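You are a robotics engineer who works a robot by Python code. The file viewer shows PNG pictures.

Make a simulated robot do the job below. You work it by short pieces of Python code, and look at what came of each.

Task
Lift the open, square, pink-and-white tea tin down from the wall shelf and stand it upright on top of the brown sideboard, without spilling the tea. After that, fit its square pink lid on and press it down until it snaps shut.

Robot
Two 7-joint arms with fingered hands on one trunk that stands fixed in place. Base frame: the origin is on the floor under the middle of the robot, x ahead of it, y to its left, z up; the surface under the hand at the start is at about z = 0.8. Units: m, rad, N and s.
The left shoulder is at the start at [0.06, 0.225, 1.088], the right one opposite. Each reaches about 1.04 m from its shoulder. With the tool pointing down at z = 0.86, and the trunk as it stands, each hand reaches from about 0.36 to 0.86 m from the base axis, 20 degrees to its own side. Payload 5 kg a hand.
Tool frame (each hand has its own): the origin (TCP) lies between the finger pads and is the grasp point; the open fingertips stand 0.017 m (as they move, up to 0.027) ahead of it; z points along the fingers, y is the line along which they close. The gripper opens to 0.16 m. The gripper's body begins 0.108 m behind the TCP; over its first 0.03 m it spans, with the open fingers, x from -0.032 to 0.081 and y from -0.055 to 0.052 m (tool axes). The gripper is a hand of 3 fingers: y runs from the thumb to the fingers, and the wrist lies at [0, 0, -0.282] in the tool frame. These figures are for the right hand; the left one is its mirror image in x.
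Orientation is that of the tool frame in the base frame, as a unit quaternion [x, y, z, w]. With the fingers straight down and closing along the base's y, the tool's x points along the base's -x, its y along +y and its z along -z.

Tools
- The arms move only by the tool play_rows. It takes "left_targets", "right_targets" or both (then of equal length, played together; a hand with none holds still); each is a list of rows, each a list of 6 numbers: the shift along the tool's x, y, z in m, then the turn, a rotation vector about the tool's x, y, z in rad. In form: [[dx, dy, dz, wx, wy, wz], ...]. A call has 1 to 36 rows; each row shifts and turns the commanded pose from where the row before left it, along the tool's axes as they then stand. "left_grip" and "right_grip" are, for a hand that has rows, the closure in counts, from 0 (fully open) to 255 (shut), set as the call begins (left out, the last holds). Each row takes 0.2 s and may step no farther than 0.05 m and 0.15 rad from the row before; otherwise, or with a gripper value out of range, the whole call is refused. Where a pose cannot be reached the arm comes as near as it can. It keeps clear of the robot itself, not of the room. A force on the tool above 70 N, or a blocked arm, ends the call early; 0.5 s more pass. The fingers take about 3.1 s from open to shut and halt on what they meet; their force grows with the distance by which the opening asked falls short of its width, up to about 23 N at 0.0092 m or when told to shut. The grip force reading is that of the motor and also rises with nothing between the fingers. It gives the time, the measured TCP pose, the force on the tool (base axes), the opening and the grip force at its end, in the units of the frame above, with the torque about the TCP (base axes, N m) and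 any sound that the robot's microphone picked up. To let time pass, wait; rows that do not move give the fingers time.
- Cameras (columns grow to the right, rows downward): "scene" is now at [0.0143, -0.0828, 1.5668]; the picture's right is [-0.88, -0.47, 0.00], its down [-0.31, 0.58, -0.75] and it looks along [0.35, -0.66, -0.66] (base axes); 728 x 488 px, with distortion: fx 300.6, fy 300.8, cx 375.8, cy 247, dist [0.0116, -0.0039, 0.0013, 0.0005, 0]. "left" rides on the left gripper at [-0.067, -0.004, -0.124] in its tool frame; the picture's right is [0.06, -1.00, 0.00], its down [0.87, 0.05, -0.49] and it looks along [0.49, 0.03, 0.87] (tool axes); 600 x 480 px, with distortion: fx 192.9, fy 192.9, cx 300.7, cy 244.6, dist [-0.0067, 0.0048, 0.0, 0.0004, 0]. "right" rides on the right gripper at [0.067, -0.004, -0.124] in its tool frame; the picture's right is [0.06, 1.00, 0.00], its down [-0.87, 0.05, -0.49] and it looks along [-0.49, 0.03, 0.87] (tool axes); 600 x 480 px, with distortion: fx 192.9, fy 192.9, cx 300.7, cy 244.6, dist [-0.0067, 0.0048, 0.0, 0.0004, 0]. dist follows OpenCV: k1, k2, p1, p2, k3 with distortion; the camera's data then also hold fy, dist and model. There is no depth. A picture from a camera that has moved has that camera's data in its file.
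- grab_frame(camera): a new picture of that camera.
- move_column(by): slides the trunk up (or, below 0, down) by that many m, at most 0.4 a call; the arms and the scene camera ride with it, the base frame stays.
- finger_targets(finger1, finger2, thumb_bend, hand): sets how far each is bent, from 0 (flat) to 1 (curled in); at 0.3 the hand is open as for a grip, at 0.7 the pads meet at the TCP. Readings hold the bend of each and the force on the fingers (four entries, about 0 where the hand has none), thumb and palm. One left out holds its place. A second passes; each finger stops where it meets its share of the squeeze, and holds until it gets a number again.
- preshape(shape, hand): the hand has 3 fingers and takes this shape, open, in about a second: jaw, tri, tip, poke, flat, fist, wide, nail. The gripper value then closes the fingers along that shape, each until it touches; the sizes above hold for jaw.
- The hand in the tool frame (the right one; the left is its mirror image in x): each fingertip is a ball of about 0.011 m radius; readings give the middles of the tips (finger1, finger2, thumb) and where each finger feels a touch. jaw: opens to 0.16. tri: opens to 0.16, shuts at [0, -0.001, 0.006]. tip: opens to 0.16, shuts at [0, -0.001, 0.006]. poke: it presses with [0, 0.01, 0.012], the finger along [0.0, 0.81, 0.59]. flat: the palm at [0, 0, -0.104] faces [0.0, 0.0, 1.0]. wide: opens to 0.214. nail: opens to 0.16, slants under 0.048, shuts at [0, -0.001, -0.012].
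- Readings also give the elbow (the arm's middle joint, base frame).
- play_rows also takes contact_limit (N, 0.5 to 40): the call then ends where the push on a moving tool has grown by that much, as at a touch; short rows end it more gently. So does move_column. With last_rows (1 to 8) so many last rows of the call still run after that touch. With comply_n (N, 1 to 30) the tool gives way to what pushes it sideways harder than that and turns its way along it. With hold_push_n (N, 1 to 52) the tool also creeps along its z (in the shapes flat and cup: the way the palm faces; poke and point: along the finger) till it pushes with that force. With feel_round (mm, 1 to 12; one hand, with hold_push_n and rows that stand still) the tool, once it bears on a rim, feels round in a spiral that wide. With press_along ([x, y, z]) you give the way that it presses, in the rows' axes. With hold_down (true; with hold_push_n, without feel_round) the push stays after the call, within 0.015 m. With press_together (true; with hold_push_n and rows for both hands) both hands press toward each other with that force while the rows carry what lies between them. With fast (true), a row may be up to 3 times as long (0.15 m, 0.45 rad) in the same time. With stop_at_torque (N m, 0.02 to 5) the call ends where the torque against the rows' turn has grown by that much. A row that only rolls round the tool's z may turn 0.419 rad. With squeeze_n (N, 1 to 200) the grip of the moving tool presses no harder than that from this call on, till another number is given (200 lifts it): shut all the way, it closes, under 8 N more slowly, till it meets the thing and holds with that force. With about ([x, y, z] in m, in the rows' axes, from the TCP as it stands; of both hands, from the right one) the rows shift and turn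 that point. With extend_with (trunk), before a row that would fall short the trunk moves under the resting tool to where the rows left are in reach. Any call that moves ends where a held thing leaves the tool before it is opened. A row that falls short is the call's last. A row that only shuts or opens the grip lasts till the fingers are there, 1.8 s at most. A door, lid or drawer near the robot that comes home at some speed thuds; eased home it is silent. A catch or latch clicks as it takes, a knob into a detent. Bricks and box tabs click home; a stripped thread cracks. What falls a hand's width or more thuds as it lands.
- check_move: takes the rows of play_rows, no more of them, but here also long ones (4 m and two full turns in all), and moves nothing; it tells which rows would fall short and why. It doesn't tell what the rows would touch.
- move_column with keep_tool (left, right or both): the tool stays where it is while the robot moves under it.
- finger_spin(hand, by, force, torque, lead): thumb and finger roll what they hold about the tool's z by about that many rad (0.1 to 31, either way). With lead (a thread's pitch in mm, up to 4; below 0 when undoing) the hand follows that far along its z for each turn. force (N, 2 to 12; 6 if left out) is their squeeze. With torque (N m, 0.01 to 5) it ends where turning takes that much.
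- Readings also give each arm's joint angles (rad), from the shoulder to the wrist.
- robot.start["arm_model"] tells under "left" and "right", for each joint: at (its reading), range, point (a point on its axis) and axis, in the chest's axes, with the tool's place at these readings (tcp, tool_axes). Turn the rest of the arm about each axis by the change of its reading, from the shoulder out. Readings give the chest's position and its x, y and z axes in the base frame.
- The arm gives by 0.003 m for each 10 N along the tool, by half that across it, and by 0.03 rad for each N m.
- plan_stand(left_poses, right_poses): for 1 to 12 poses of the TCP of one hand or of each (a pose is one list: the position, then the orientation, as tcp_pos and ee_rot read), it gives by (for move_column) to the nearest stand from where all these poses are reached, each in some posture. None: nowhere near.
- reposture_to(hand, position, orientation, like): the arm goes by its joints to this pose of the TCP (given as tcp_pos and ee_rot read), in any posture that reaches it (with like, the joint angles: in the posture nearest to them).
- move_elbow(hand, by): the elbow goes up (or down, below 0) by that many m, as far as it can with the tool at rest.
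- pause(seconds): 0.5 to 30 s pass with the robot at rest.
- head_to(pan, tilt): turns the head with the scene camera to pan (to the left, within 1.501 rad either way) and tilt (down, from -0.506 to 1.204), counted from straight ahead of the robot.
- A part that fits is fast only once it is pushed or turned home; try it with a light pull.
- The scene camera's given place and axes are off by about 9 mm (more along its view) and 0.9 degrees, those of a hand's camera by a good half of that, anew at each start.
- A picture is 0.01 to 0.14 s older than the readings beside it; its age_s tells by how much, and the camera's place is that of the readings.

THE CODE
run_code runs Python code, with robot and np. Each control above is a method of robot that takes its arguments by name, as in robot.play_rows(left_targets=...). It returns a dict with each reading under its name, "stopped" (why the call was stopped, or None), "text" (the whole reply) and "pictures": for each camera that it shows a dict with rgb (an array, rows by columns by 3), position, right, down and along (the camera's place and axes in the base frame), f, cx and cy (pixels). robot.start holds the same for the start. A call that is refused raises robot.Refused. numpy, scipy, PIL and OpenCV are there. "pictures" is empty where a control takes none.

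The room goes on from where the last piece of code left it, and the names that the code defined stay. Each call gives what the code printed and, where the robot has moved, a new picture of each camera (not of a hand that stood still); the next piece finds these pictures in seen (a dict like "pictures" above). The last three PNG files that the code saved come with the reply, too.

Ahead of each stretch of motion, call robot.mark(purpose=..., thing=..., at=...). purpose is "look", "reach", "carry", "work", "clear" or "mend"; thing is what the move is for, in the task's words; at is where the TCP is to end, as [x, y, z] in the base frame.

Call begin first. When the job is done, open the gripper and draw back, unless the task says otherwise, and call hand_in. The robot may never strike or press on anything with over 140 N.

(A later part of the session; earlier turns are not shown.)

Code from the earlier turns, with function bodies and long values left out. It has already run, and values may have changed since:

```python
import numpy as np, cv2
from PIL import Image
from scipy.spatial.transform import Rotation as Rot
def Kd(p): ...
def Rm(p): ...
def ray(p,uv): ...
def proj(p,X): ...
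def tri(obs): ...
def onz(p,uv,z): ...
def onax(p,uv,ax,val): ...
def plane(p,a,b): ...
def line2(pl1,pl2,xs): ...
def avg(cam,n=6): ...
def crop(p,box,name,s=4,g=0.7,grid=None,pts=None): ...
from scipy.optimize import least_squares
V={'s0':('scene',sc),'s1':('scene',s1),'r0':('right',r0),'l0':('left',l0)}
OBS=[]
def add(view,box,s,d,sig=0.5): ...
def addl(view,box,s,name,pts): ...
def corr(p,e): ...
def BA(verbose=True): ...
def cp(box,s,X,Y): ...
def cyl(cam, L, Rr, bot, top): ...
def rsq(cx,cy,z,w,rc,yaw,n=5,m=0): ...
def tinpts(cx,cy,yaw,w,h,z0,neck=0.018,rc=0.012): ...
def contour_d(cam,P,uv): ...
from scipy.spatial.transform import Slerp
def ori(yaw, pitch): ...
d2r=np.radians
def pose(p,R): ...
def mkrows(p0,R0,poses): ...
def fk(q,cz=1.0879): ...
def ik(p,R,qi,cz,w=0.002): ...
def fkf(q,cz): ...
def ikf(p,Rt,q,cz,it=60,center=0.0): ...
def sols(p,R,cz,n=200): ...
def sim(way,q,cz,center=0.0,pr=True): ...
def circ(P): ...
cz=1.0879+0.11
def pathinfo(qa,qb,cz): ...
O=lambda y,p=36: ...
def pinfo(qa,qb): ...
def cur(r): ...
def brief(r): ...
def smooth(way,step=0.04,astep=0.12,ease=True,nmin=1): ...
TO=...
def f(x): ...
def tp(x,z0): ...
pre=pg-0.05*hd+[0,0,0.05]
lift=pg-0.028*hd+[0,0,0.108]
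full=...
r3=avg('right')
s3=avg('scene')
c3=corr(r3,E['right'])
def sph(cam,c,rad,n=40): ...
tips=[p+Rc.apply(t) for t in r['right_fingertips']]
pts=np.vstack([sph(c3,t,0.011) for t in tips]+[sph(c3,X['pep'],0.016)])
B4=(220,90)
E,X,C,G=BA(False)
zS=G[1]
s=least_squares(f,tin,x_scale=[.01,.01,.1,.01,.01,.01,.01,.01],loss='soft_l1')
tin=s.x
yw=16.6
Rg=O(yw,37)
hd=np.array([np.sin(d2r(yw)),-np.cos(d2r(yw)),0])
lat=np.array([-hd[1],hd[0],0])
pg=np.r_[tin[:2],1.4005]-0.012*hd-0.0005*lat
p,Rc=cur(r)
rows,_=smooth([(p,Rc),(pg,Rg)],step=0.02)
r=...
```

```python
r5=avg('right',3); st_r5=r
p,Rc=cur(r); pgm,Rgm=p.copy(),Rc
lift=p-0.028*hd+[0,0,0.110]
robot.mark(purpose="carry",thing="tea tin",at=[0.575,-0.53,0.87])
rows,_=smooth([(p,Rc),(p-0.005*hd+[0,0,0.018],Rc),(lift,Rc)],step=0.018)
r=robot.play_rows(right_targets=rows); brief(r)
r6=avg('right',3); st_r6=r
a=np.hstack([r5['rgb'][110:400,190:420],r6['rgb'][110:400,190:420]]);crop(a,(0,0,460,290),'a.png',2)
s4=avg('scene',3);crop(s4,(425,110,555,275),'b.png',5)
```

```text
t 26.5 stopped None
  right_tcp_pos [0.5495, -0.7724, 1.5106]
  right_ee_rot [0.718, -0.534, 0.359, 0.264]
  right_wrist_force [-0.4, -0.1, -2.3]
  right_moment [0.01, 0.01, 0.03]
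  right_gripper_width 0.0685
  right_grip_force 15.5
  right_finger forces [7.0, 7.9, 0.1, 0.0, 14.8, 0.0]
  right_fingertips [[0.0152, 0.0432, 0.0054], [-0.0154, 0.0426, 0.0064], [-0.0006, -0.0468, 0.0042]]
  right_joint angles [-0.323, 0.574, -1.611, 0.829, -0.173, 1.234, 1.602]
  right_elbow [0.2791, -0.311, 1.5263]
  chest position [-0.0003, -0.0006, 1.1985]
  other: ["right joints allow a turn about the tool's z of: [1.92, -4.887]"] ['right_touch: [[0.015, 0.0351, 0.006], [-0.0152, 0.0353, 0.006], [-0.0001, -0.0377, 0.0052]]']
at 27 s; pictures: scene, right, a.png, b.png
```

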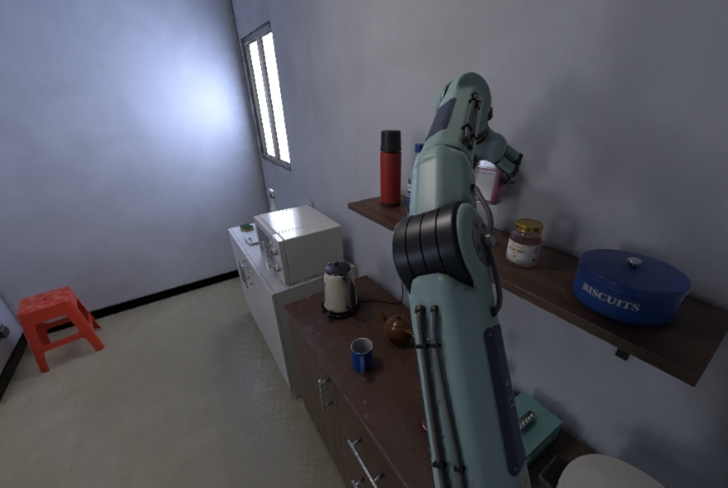

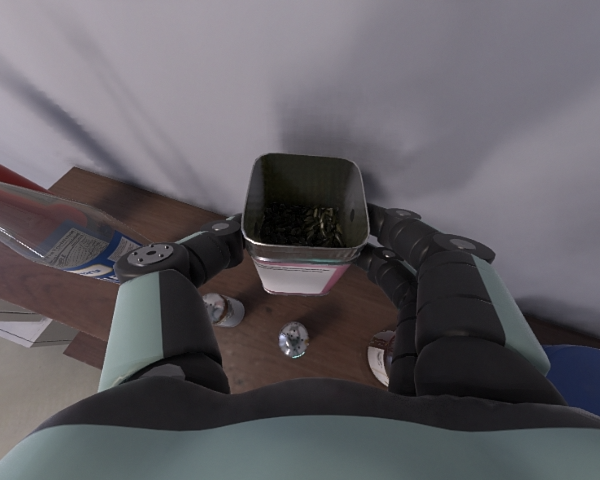

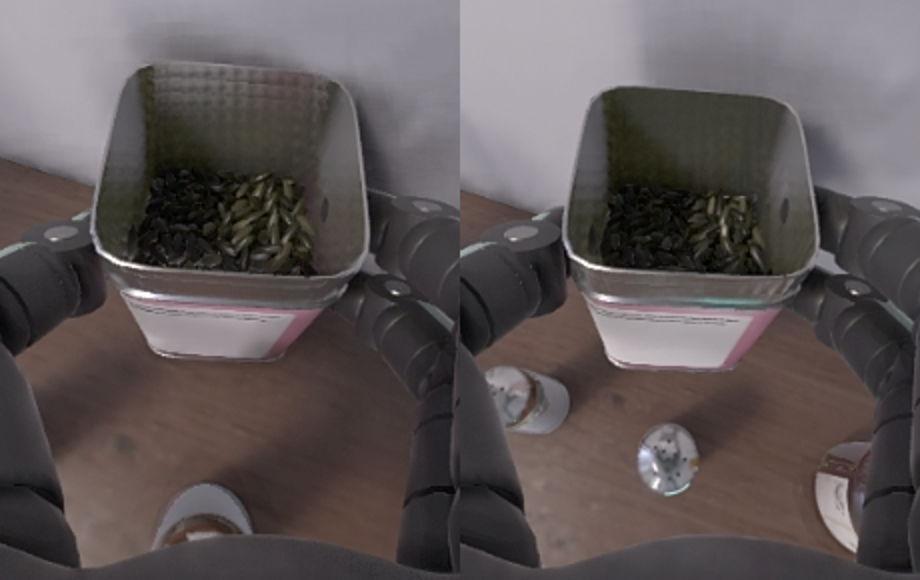

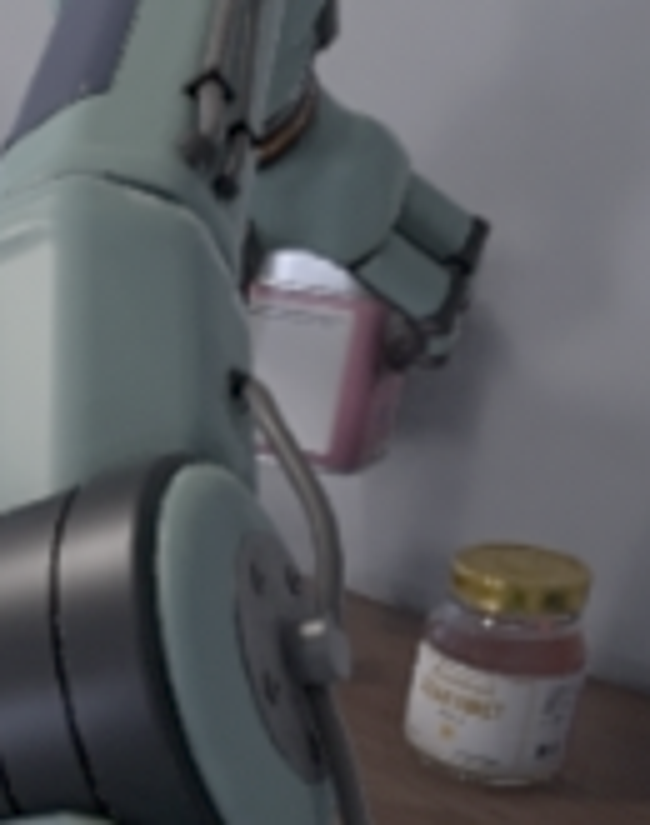

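```python
crop(r5,(225,130,385,305),'a.png',6,grid=10); crop(r6,(225,130,385,305),'b.png',6,grid=10)
r7=avg('right',3); print(np.abs(r7['rgb'].astype(int)-r6['rgb'])[140:300,235:380].mean())
```

```text
1.0161350574712644
at 27 s; pictures: a.png, b.png
```

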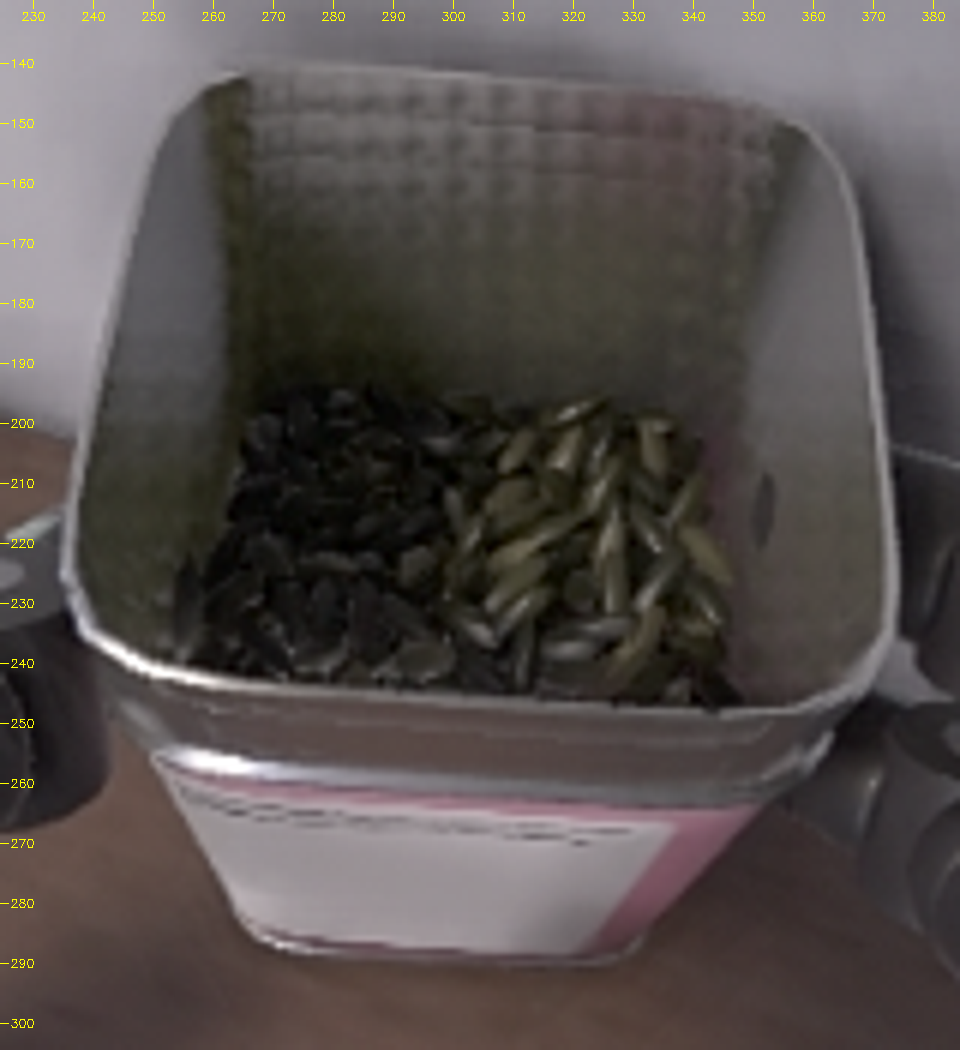

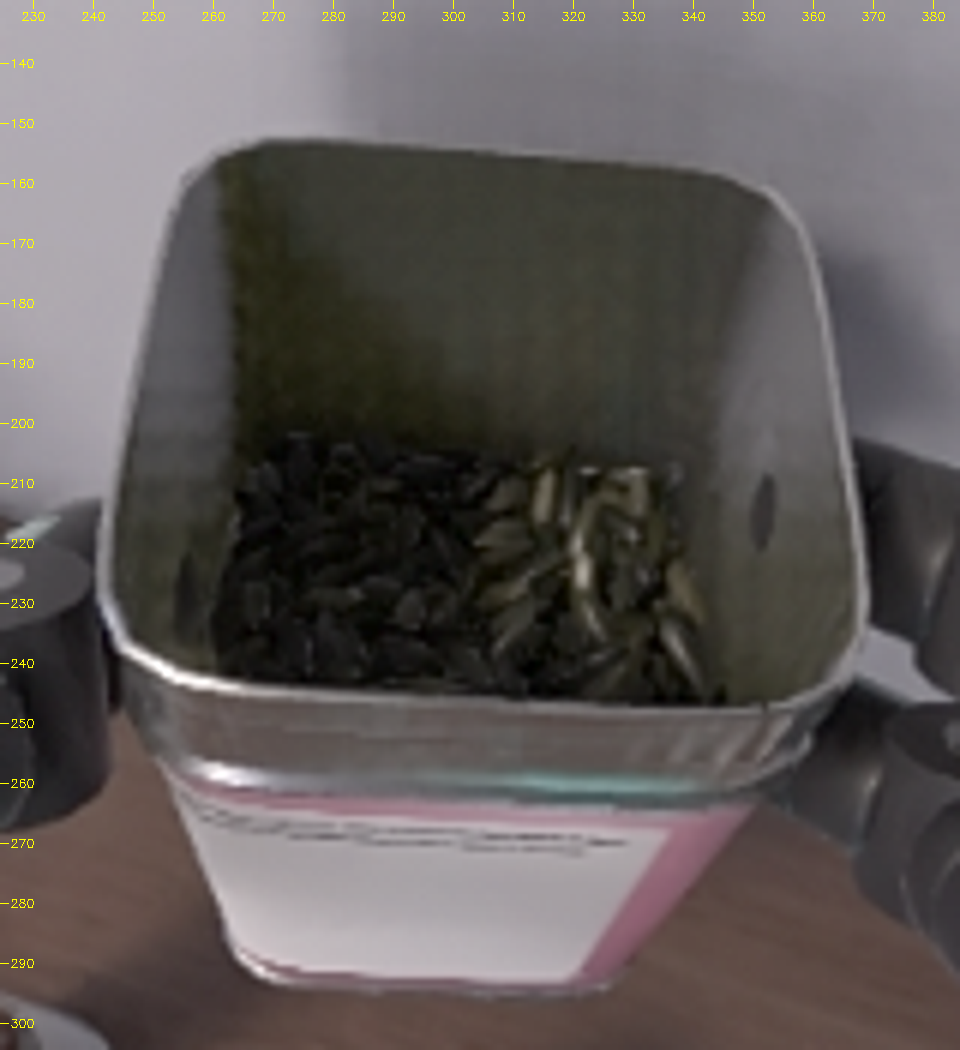

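```python
B5=(225,130)
o5=dict(top=[(260,70),(450,73),(650,90),(780,112),(845,175),(872,320),(898,560),(890,650),(840,700),(760,712),(550,701),(300,686),(150,668),(75,615),(63,545),(100,350),(150,165),(195,97)],bt=[(330,957),(450,962),(560,966),(620,958),(262,940)],sh=[(300,784),(480,796),(660,806)])
o6=dict(top=[(290,138),(480,150),(680,170),(770,190),(815,255),(842,400),(868,590),(858,660),(810,700),(740,710),(550,702),(300,690),(180,680),(115,635),(98,560),(130,390),(172,210),(215,155)],bt=[(320,988),(450,994),(560,995),(605,985),(255,972)],sh=[(300,789),(480,800),(660,809)])
def fit6(cam,o,box,sc_,x0,dims):
    w,h,nk,wn,rc=dims
    def shape(x):
        Rt=Rot.from_rotvec([x[3],x[4],0])*Rot.from_rotvec([0,0,x[5]])
        return {k:Rt.apply(rsq(0,0,z,ww,rc,0))+x[:3] for k,z,ww in (('top',h,wn),('sh',h-nk,w),('bt',0,w))}
    def g(x):
        sh=shape(x); return np.array([contour_d(cam,sh[k],np.array(cp(box,sc_,*q)))*(0.5 if k=='sh' else 1) for k in o for q in o[k]])
    s=least_squares(g,x0,x_scale=[.01,.01,.01,.1,.1,.1],loss='soft_l1'); return s.x,s.fun,shape(s.x)
dims=tin[3:]
for pic,o,st in ((r5,o5,st_r5),(r6,o6,st_r6)):
    cam=corr(pic,E['right']); p_,R_=cur(st)
    x,fu,sh=fit6(cam,o,B5,6,np.r_[p_+0.012*hd-[0,0,0.075],0,0,0.29],dims)
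    print(x[:3],np.degrees(x[3:]),'rms',fu.std().round(2),'rel',(x[:3]-p_)@hd,(x[:3]-p_)@lat,(x[:3]-p_)[2],'lowest',sh['bt'][:,2].min(),'tilt fwd',np.degrees(x[3:5]@lat[:2]),'side',np.degrees(x[3:5]@hd[:2]))
```

```text
[ 0.563  -0.8076  1.326 ] [ 0.0246  0.3448 15.8687] rms 0.54 rel 0.008083784590672985 0.0045376328963880365 -0.07640701595005894 lowest 1.3257292390433242 tilt fwd 0.12211596585958942 side -0.32344246881806005
[ 0.555  -0.7768  1.4261] [ 3.8384  0.3815 17.0723] rms 0.44 rel 0.005809047656500388 0.004037460517090067 -0.08451359794441382 lowest 1.423330388697645 tilt fwd 3.7874251529632375 side 0.7310001538280285
at 27 s; pictures: none, as the robot has not moved
```

```python
p,Rc=cur(r)
Rl=Rot.from_rotvec(-d2r(3.5)*lat)*Rc
tgt=p-0.010*hd+[0,0,0.016]
robot.mark(purpose="carry",thing="tea tin",at=[0.585,-0.495,0.88])
rows,_=smooth([(p,Rc),(tgt,Rl)],step=0.006,ease=False)
r=robot.play_rows(right_targets=rows,right_grip=255,squeeze_n=200); brief(r)
r8=avg('right',3); st_r8=r
crop(r8,(225,130,385,305),'a.png',6,pts=[cp(B5,6,*q) for k in o6 for q in o6[k]])
```

```text
t 28.0 stopped None
  right_tcp_pos [0.5452, -0.7643, 1.5291]
  right_ee_rot [0.707, -0.526, 0.38, 0.282]
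  right_wrist_force [-0.9, -0.4, -1.0]
  right_moment [0.06, 0.03, 0.0]
  right_gripper_width 0.0678
  right_grip_force 22.9
  right_finger forces [10.9, 10.8, 0.0, 0.1, 21.7, 0.0]
  right_fingertips [[0.0152, 0.0432, 0.0054], [-0.0154, 0.0426, 0.0064], [-0.0002, -0.0479, 0.0045]]
  right_joint angles [-0.426, 0.576, -1.684, 0.901, -0.195, 1.148, 1.658]
  right_elbow [0.2722, -0.2936, 1.538]
  chest position [-0.0003, -0.0008, 1.1985]
  other: ["right joints allow a turn about the tool's z of: [1.92, -4.887]"] ['right_touch: [[0.0156, 0.0342, 0.0058], [-0.0148, 0.0348, 0.0065], [0.0003, -0.0383, 0.0045]]']
at 28 s; pictures: scene, right, a.png
```

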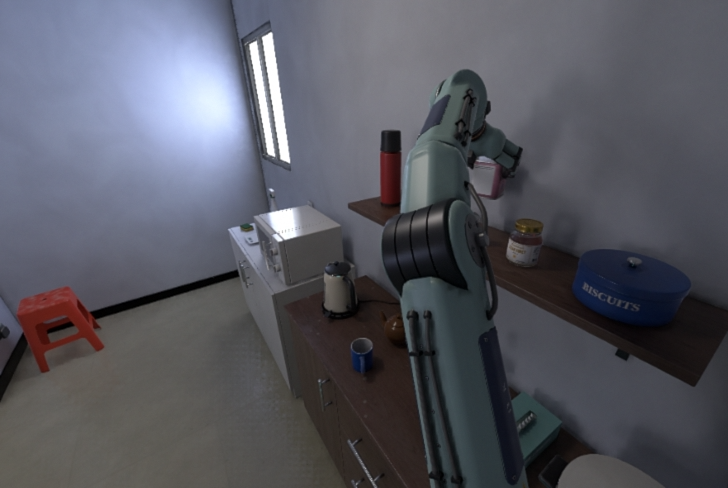

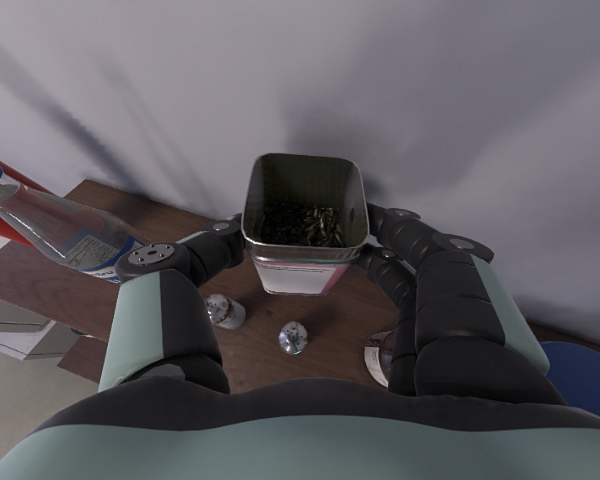

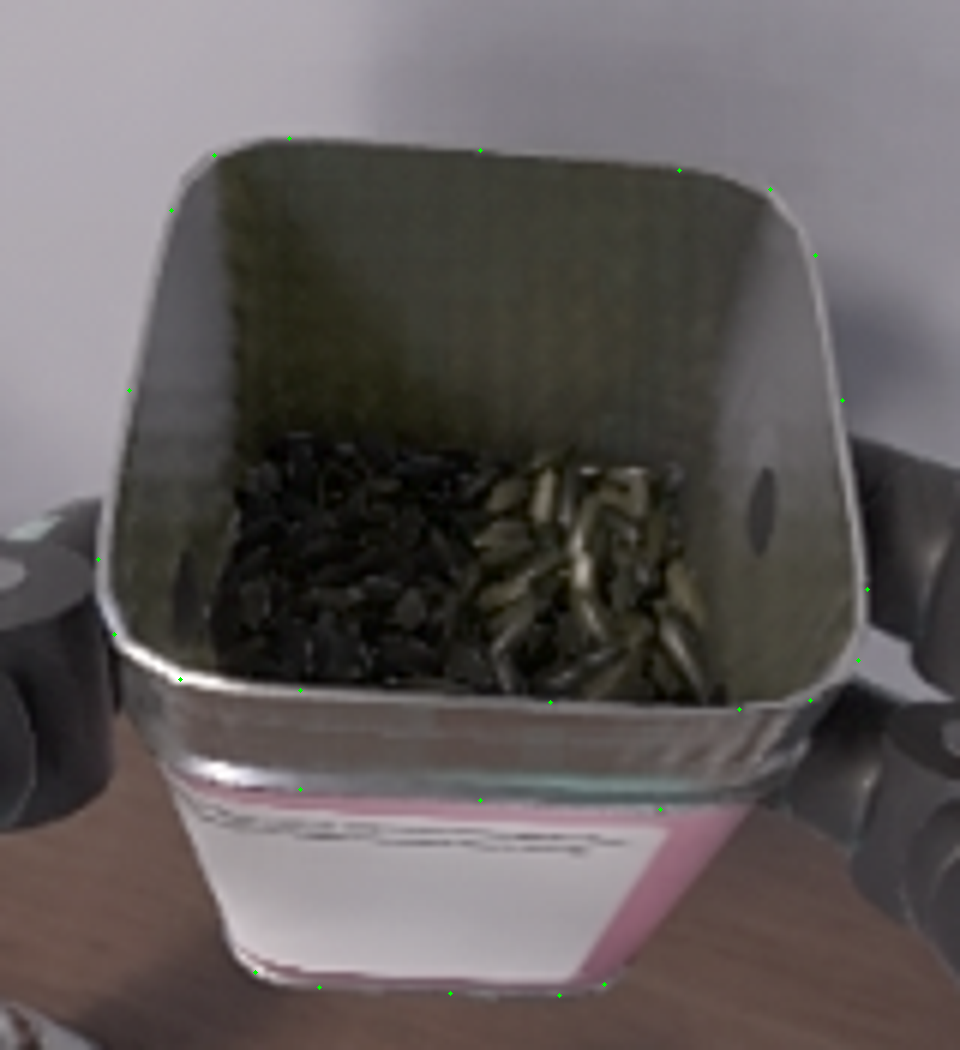

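```python
p,Rc=cur(r); q=np.array(r['right_joint angles'])
Z=lambda a: Rot.from_rotvec([0,0,d2r(a)])
way=[(p,Rc),([0.53,-0.66,1.529],Z(0)*Rc),([0.545,-0.555,1.50],Z(-2)*Rc),([0.575,-0.50,1.40],Z(-5)*Rc),([0.585,-0.49,1.2],Z(-11)*Rc),([0.585,-0.495,1.0],Z(-16)*Rc),([0.585,-0.497,0.907],Z(-17)*Rc)]
rows,poses=smooth(way,step=0.033); print(len(rows)); print(np.array([a for a,b in poses])[:14].round(3))
qe=sim(way,q,cz)
ck=robot.check_move(right_targets=rows)['text'];print(ck)
way2=[way[-1],([0.585,-0.497,0.88],way[-1][1]),([0.57,-0.43,0.97],O(10,45)),([0.48,-0.48,0.97],O(55,75)),([0.432,-0.531,0.88],O(90,90)),([0.432,-0.531,0.81],O(90,90)),([0.47,-0.52,0.96],O(90,90)),([0.585,-0.50,0.92],O(90,90))]
sim(way2,qe,cz)
```

```text
28
[[ 0.542 -0.753  1.529]
 [ 0.537 -0.73   1.529]
 [ 0.532 -0.698  1.529]
 [ 0.53  -0.667  1.529]
 [ 0.531 -0.635  1.527]
 [ 0.535 -0.602  1.52 ]
 [ 0.541 -0.572  1.509]
 [ 0.547 -0.549  1.496]
 [ 0.555 -0.53   1.474]
 [ 0.565 -0.513  1.445]
 [ 0.573 -0.502  1.414]
 [ 0.576 -0.498  1.384]
 [ 0.579 -0.496  1.354]
 [ 0.581 -0.494  1.323]]
   [ 0.53  -0.66   1.529] [-0.88  0.66 -1.97  1.21 -0.26  1.09  1.77] 0.0 marg 0.6 jump 0.1 elbow [ 0.24 -0.19  1.56]
   [ 0.545 -0.555  1.5  ] [-1.04  0.85 -2.04  1.38 -0.25  1.12  1.89] 0.0 marg 0.52 jump 0.1 elbow [ 0.24 -0.1   1.54]
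   [ 0.575 -0.5    1.4  ] [-1.04  1.04 -1.96  1.57 -0.16  1.02  2.09] 0.0 marg 0.52 jump 0.1 elbow [ 0.26 -0.04  1.49]
   [ 0.585 -0.49   1.2  ] [-0.92  1.31 -1.75  1.82  0.07  0.75  2.39] 0.0 marg 0.52 jump 0.1 elbow [0.32 0.   1.4 ]
   [ 0.585 -0.495  1.   ] [-0.75  1.6  -1.52  1.83  0.3   0.59  2.64] 0.0 marg 0.36 jump 0.1 elbow [0.38 0.01 1.27]
   [ 0.585 -0.497  0.907] [-0.67  1.74 -1.44  1.75  0.38  0.56  2.75] 0.0 marg 0.25 jump 0.1 elbow [0.39 0.   1.2 ]
every row is in reach
right fingertips at the last pose, as now bent (base frame): [[0.543, -0.508, 0.915], [0.543, -0.492, 0.89], [0.633, -0.5, 0.903]]
   [ 0.585 -0.497  0.88 ] [-0.65  1.79 -1.42  1.73  0.4   0.55  2.78] 0.0 marg 0.22 jump 0.02 elbow [ 0.4  -0.    1.18]
   [ 0.57 -0.43  0.97] [-0.85  1.38 -1.35  2.    0.36  0.39  2.54] 0.0 marg 0.22 jump 0.07 elbow [0.35 0.01 1.36]
   [ 0.48 -0.48  0.97] [-0.21  0.41 -0.81  2.18 -0.17  0.26  1.68] 0.0 marg 0.22 jump 0.08 elbow [ 0.25 -0.34  1.54]
   [ 0.432 -0.531  0.88 ] [ 0.39  0.55 -0.36  1.98 -0.33  0.5   0.93] 0.0 marg 0.22 jump 0.08 elbow [ 0.28 -0.43  1.47]
   [ 0.432 -0.531  0.81 ] [ 0.46  0.7  -0.33  1.94 -0.27  0.35  0.96] 0.0 marg 0.22 jump 0.08 elbow [ 0.31 -0.45  1.42]
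   [ 0.47 -0.52  0.96] [ 0.26  0.44 -0.39  1.89 -0.4   0.75  0.93] 0.0 marg 0.22 jump 0.08 elbow [ 0.25 -0.41  1.5 ]
   [ 0.585 -0.5    0.92 ] [ 0.23  0.71 -0.34  1.56 -0.36  0.87  0.96] 0.0 marg 0.22 jump 0.08 elbow [ 0.34 -0.4   1.44]
at 28 s; pictures: scene
```

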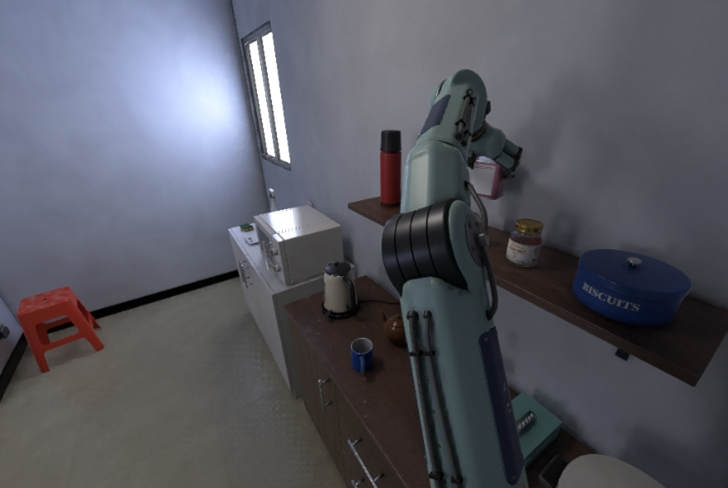

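```python
robot.mark(purpose="carry",thing="tea tin",at=[0.585,-0.497,0.88])
r=robot.play_rows(right_targets=rows); brief(r)
r9=avg('right',4); st_r9=r; V['r9']=('right',r9)
crop(r9,(225,130,385,305),'a.png',6,pts=[cp(B5,6,*q) for k in o6 for q in o6[k]])
s5=avg('scene',4); crop(s5,(330,130,630,430),'b.png',3)
```

```text
t 34.1 stopped None
  right_tcp_pos [0.585, -0.4968, 0.9054]
  right_ee_rot [-0.621, 0.626, -0.333, -0.334]
  right_wrist_force [0.5, -0.2, -2.3]
  right_moment [0.03, -0.01, -0.01]
  right_gripper_width 0.0669
  right_grip_force 23.0
  right_finger forces [10.8, 10.7, 0.0, 0.0, 21.4, 0.0]
  right_fingertips [[0.0152, 0.0432, 0.0054], [-0.0154, 0.0423, 0.006], [-0.0002, -0.0479, 0.0045]]
  right_joint angles [-0.67, 1.751, -1.443, 1.752, 0.394, 0.564, 2.744]
  right_elbow [0.3931, 0.0019, 1.1975]
  chest position [-0.0004, -0.0006, 1.1982]
  other: ["right joints allow a turn about the tool's z of: [0.698, -6.283]"] ['right_touch: [[0.0149, 0.0354, 0.0057], [-0.0155, 0.0348, 0.0061], [0.0005, -0.0393, 0.0053]]']
at 34 s; pictures: scene, right, a.png, b.png
```

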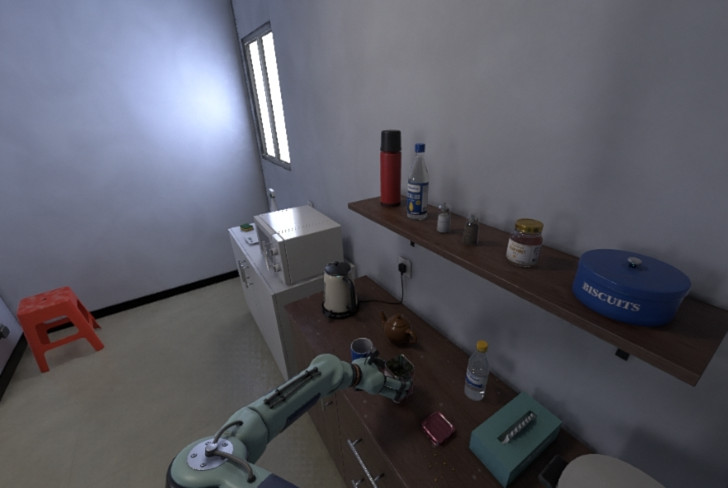

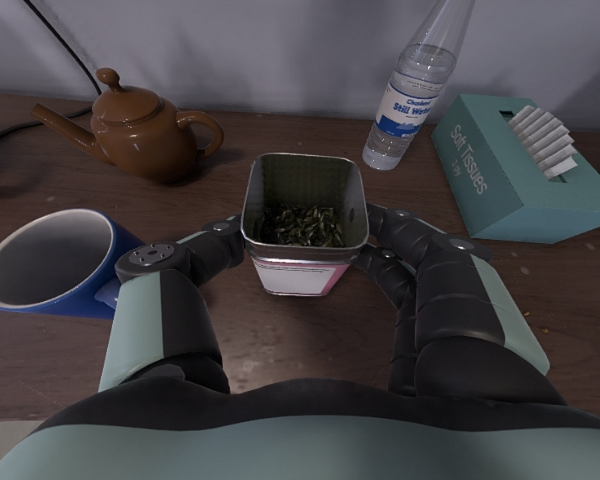

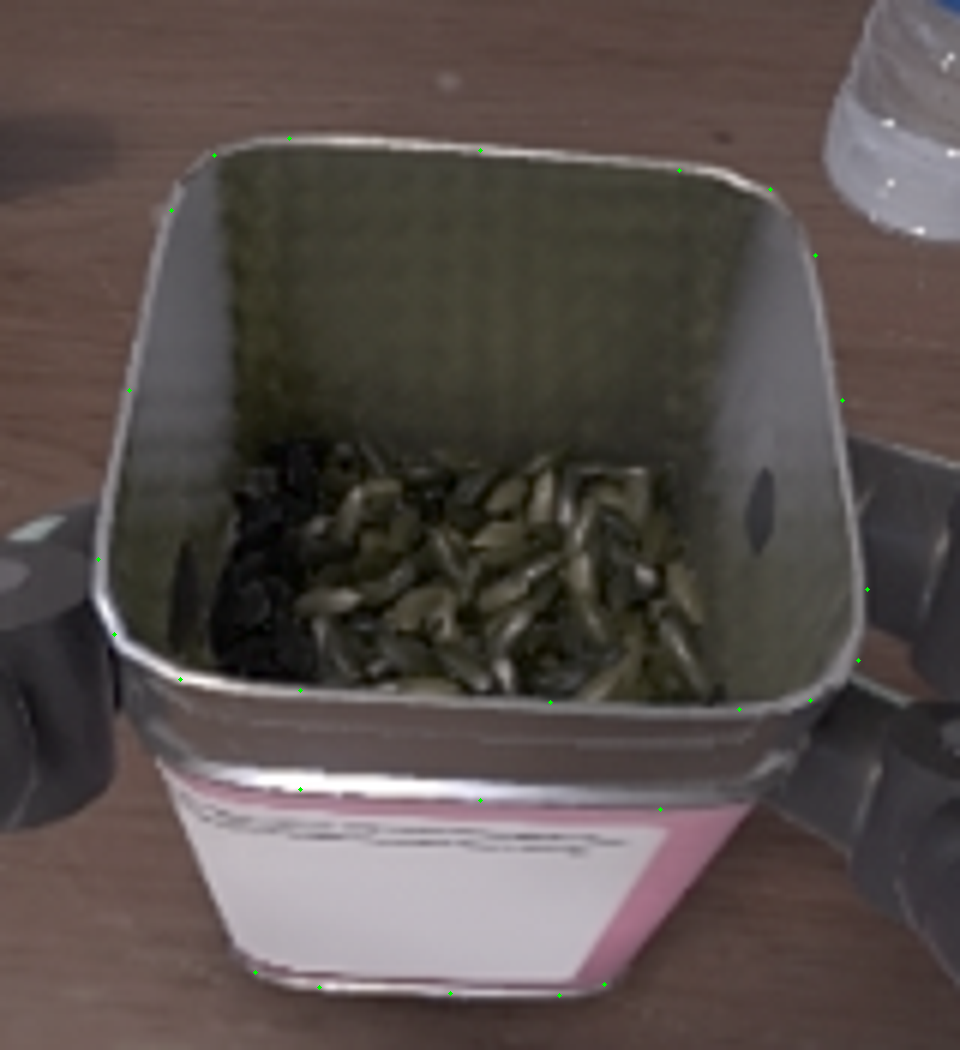

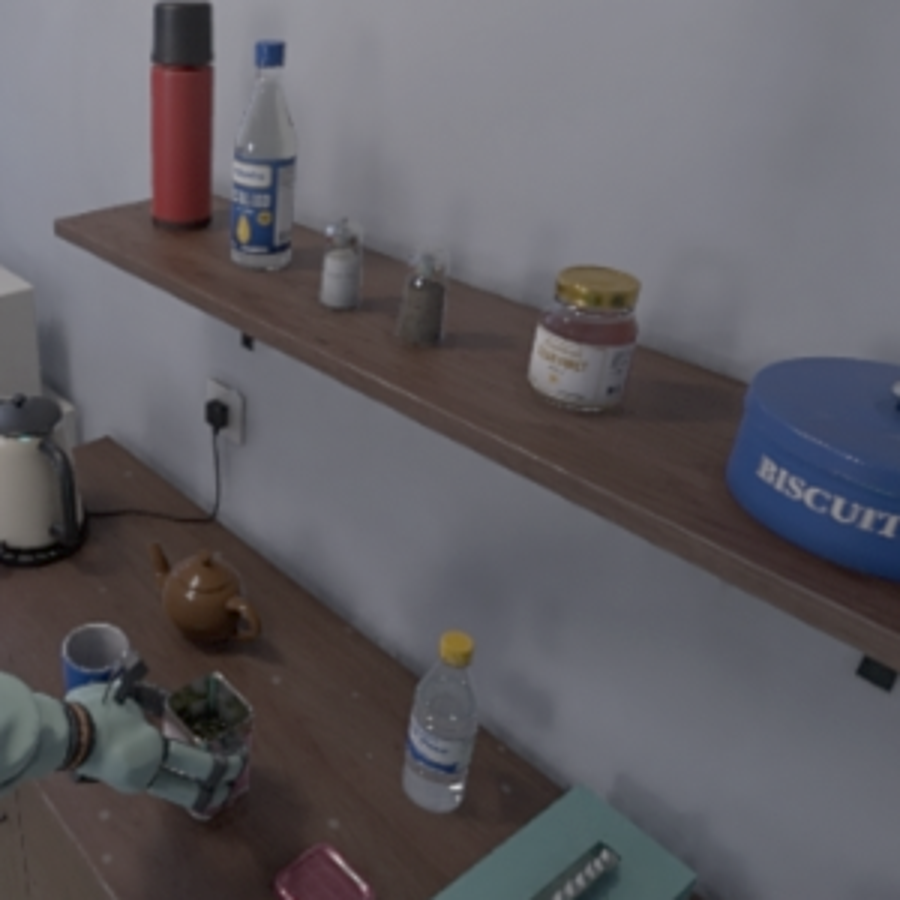

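```python
p,Rc=cur(r)
x,fu,sh=fit6(corr(r9,E['right']),o6,B5,6,np.r_[p-[0,0,0.085],0,0,0],dims); print(x[:3],np.degrees(x[3:]))
Rl=Rot.from_rotvec([-x[3],-x[4],0])*Rc
tg=p-[0,0,x[2]-0.795+0.008]
rows=mkrows(p,Rc,[(p+(tg-p)*t,Slerp([0,1],Rot.concatenate([Rc,Rl]))(min(1,t*2.5))) for t in np.linspace(0,1,9)[1:]])
r=robot.play_rows(right_targets=rows,contact_limit=4); brief(r)
r10=avg('right',3); crop(r10,(225,130,385,305),'a.png',6,pts=[cp(B5,6,*q) for k in o6 for q in o6[k]])
```

```text
[ 0.5902 -0.5054  0.8211] [ 0.2252 -0.6588 -0.034 ]
t 36.2 stopped stopped in row 8 (right hand): the force on the tool changed by as much as was asked; the commanded pose now lies on the row's line, as far along as the tool got
  right_tcp_pos [0.586, -0.4968, 0.8804]
  right_ee_rot [0.623, -0.623, 0.332, 0.338]
  right_wrist_force [0.9, -0.3, -0.6]
  right_moment [0.01, 0.05, 0.0]
  right_gripper_width 0.0669
  right_grip_force 22.5
  right_finger forces [10.8, 10.8, 0.0, 0.0, 21.9, 0.1]
  right_fingertips [[0.0152, 0.0432, 0.0054], [-0.0154, 0.0423, 0.006], [-0.0002, -0.0479, 0.0045]]
  right_joint angles [-0.648, 1.799, -1.433, 1.714, 0.405, 0.576, 2.765]
  right_elbow [0.3943, -0.0014, 1.18]
  chest position [-0.0005, -0.0004, 1.1982]
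  other: ["right joints allow a turn about the tool's z of: [0.698, -6.283]", "stopped in row 8 (right hand): the force on the tool changed by as much as was asked; the commanded pose now lies on the row's line, as far along as the tool got"] ['right_touch: [[0.0154, 0.0357, 0.0057], [-0.0152, 0.0345, 0.0065], [-0.0005, -0.0394, 0.0049]]']
at 36 s; pictures: scene, right, a.png
```

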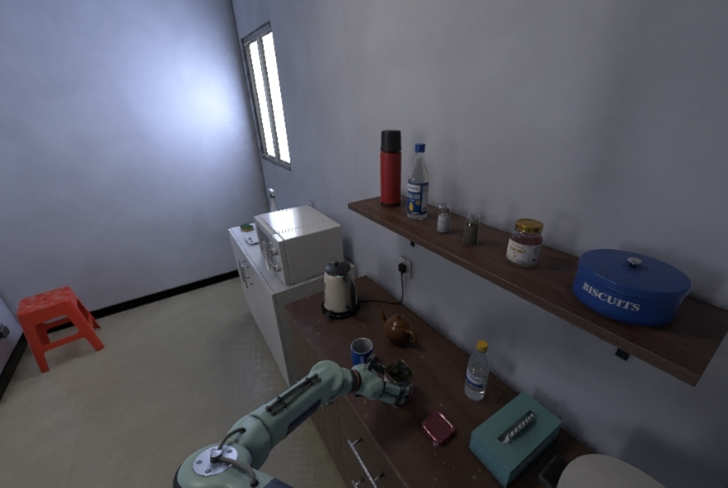

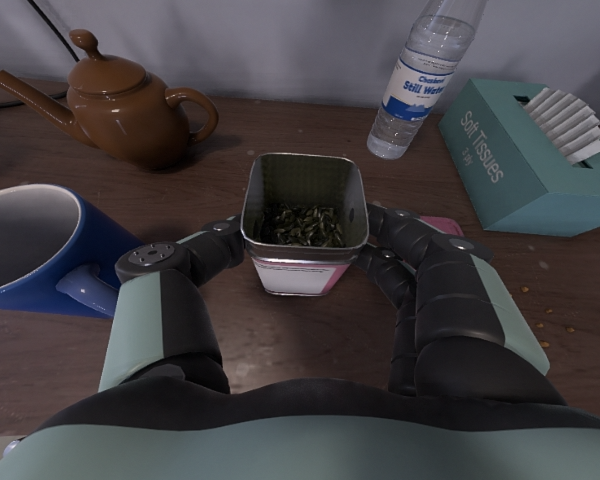

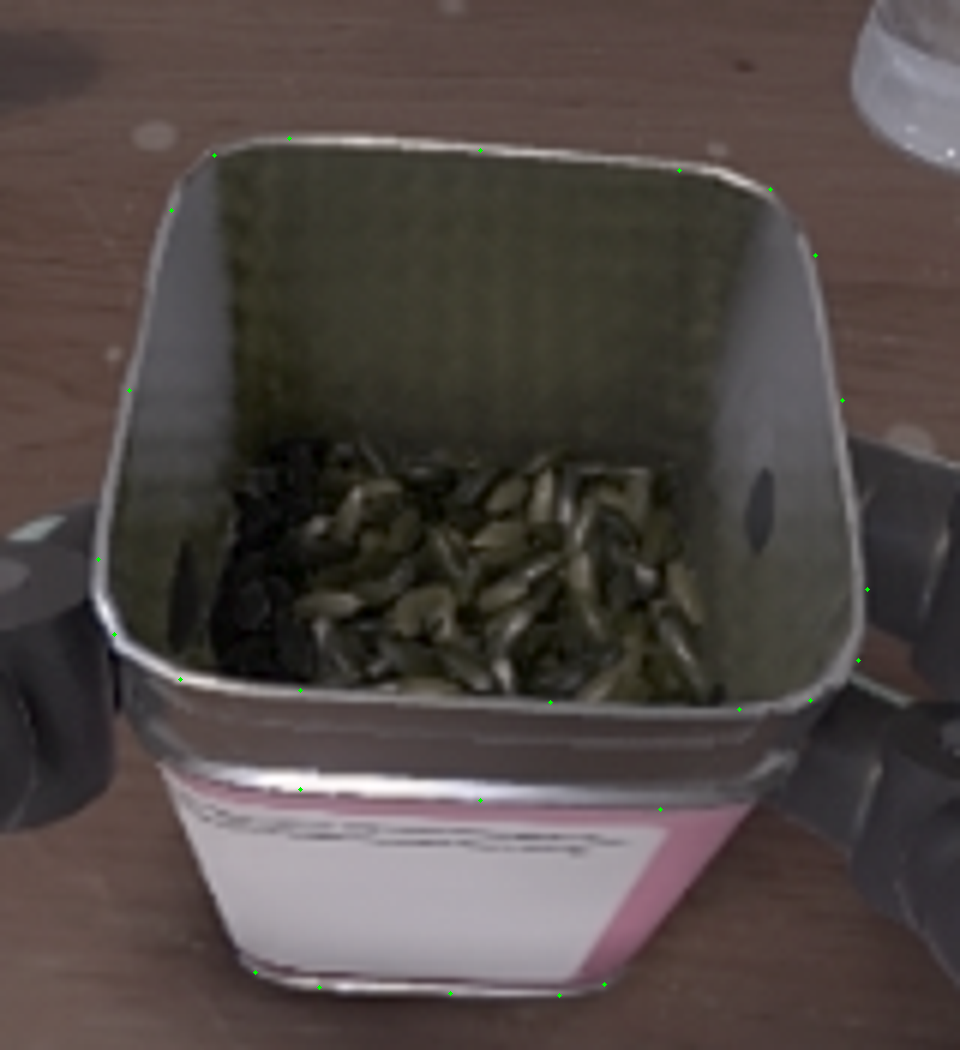

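```python
p,Rc=cur(r); p_set=p.copy()
robot.mark(purpose="clear",thing="tea tin",at=[0.586,-0.45,0.945])
r=robot.play_rows(right_targets=[[0]*6],right_grip=80); print(r['right_gripper_width'],r['right_wrist_force'],r['stopped'])
r11=avg('right',3); V['r11']=('right',r11)
p,Rc=cur(r)
rows,_=smooth([(p,Rc),([0.586,-0.445,0.945],O(0,40))],step=0.03)
r=robot.play_rows(right_targets=rows); brief(r)
r12=avg('right',5); V['r12']=('right',r12)
crop(r11,(225,130,385,305),'a.png',6,pts=[cp(B5,6,*q) for k in o6 for q in o6[k]])
crop(r12,(240,100,500,280),'b.png',5,grid=10)
```

```text
0.1092 [-0.1, -0.4, -0.4] None
t 39.0 stopped None
  right_tcp_pos [0.5858, -0.4414, 0.9441]
  right_ee_rot [-0.641, 0.641, -0.298, -0.3]
  right_wrist_force [0.1, 0.0, -0.3]
  right_moment [-0.01, 0.02, -0.03]
  right_gripper_width 0.1092
  right_grip_force 0.1
  right_finger forces [0.0, 0.0, 0.0, 0.1, 0.0, 0.0]
  right_fingertips [[0.0148, 0.0656, 0.007], [-0.0142, 0.0656, 0.0067], [0.0007, -0.0671, 0.0048]]
  right_joint angles [-0.778, 1.611, -1.435, 1.805, 0.361, 0.661, 2.641]
  right_elbow [0.3736, 0.0207, 1.2645]
  chest position [-0.0003, -0.0005, 1.1982]
  other: ["right joints allow a turn about the tool's z of: [0.873, -6.283]"] []
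at 39 s; pictures: scene, right, a.png, b.png
```

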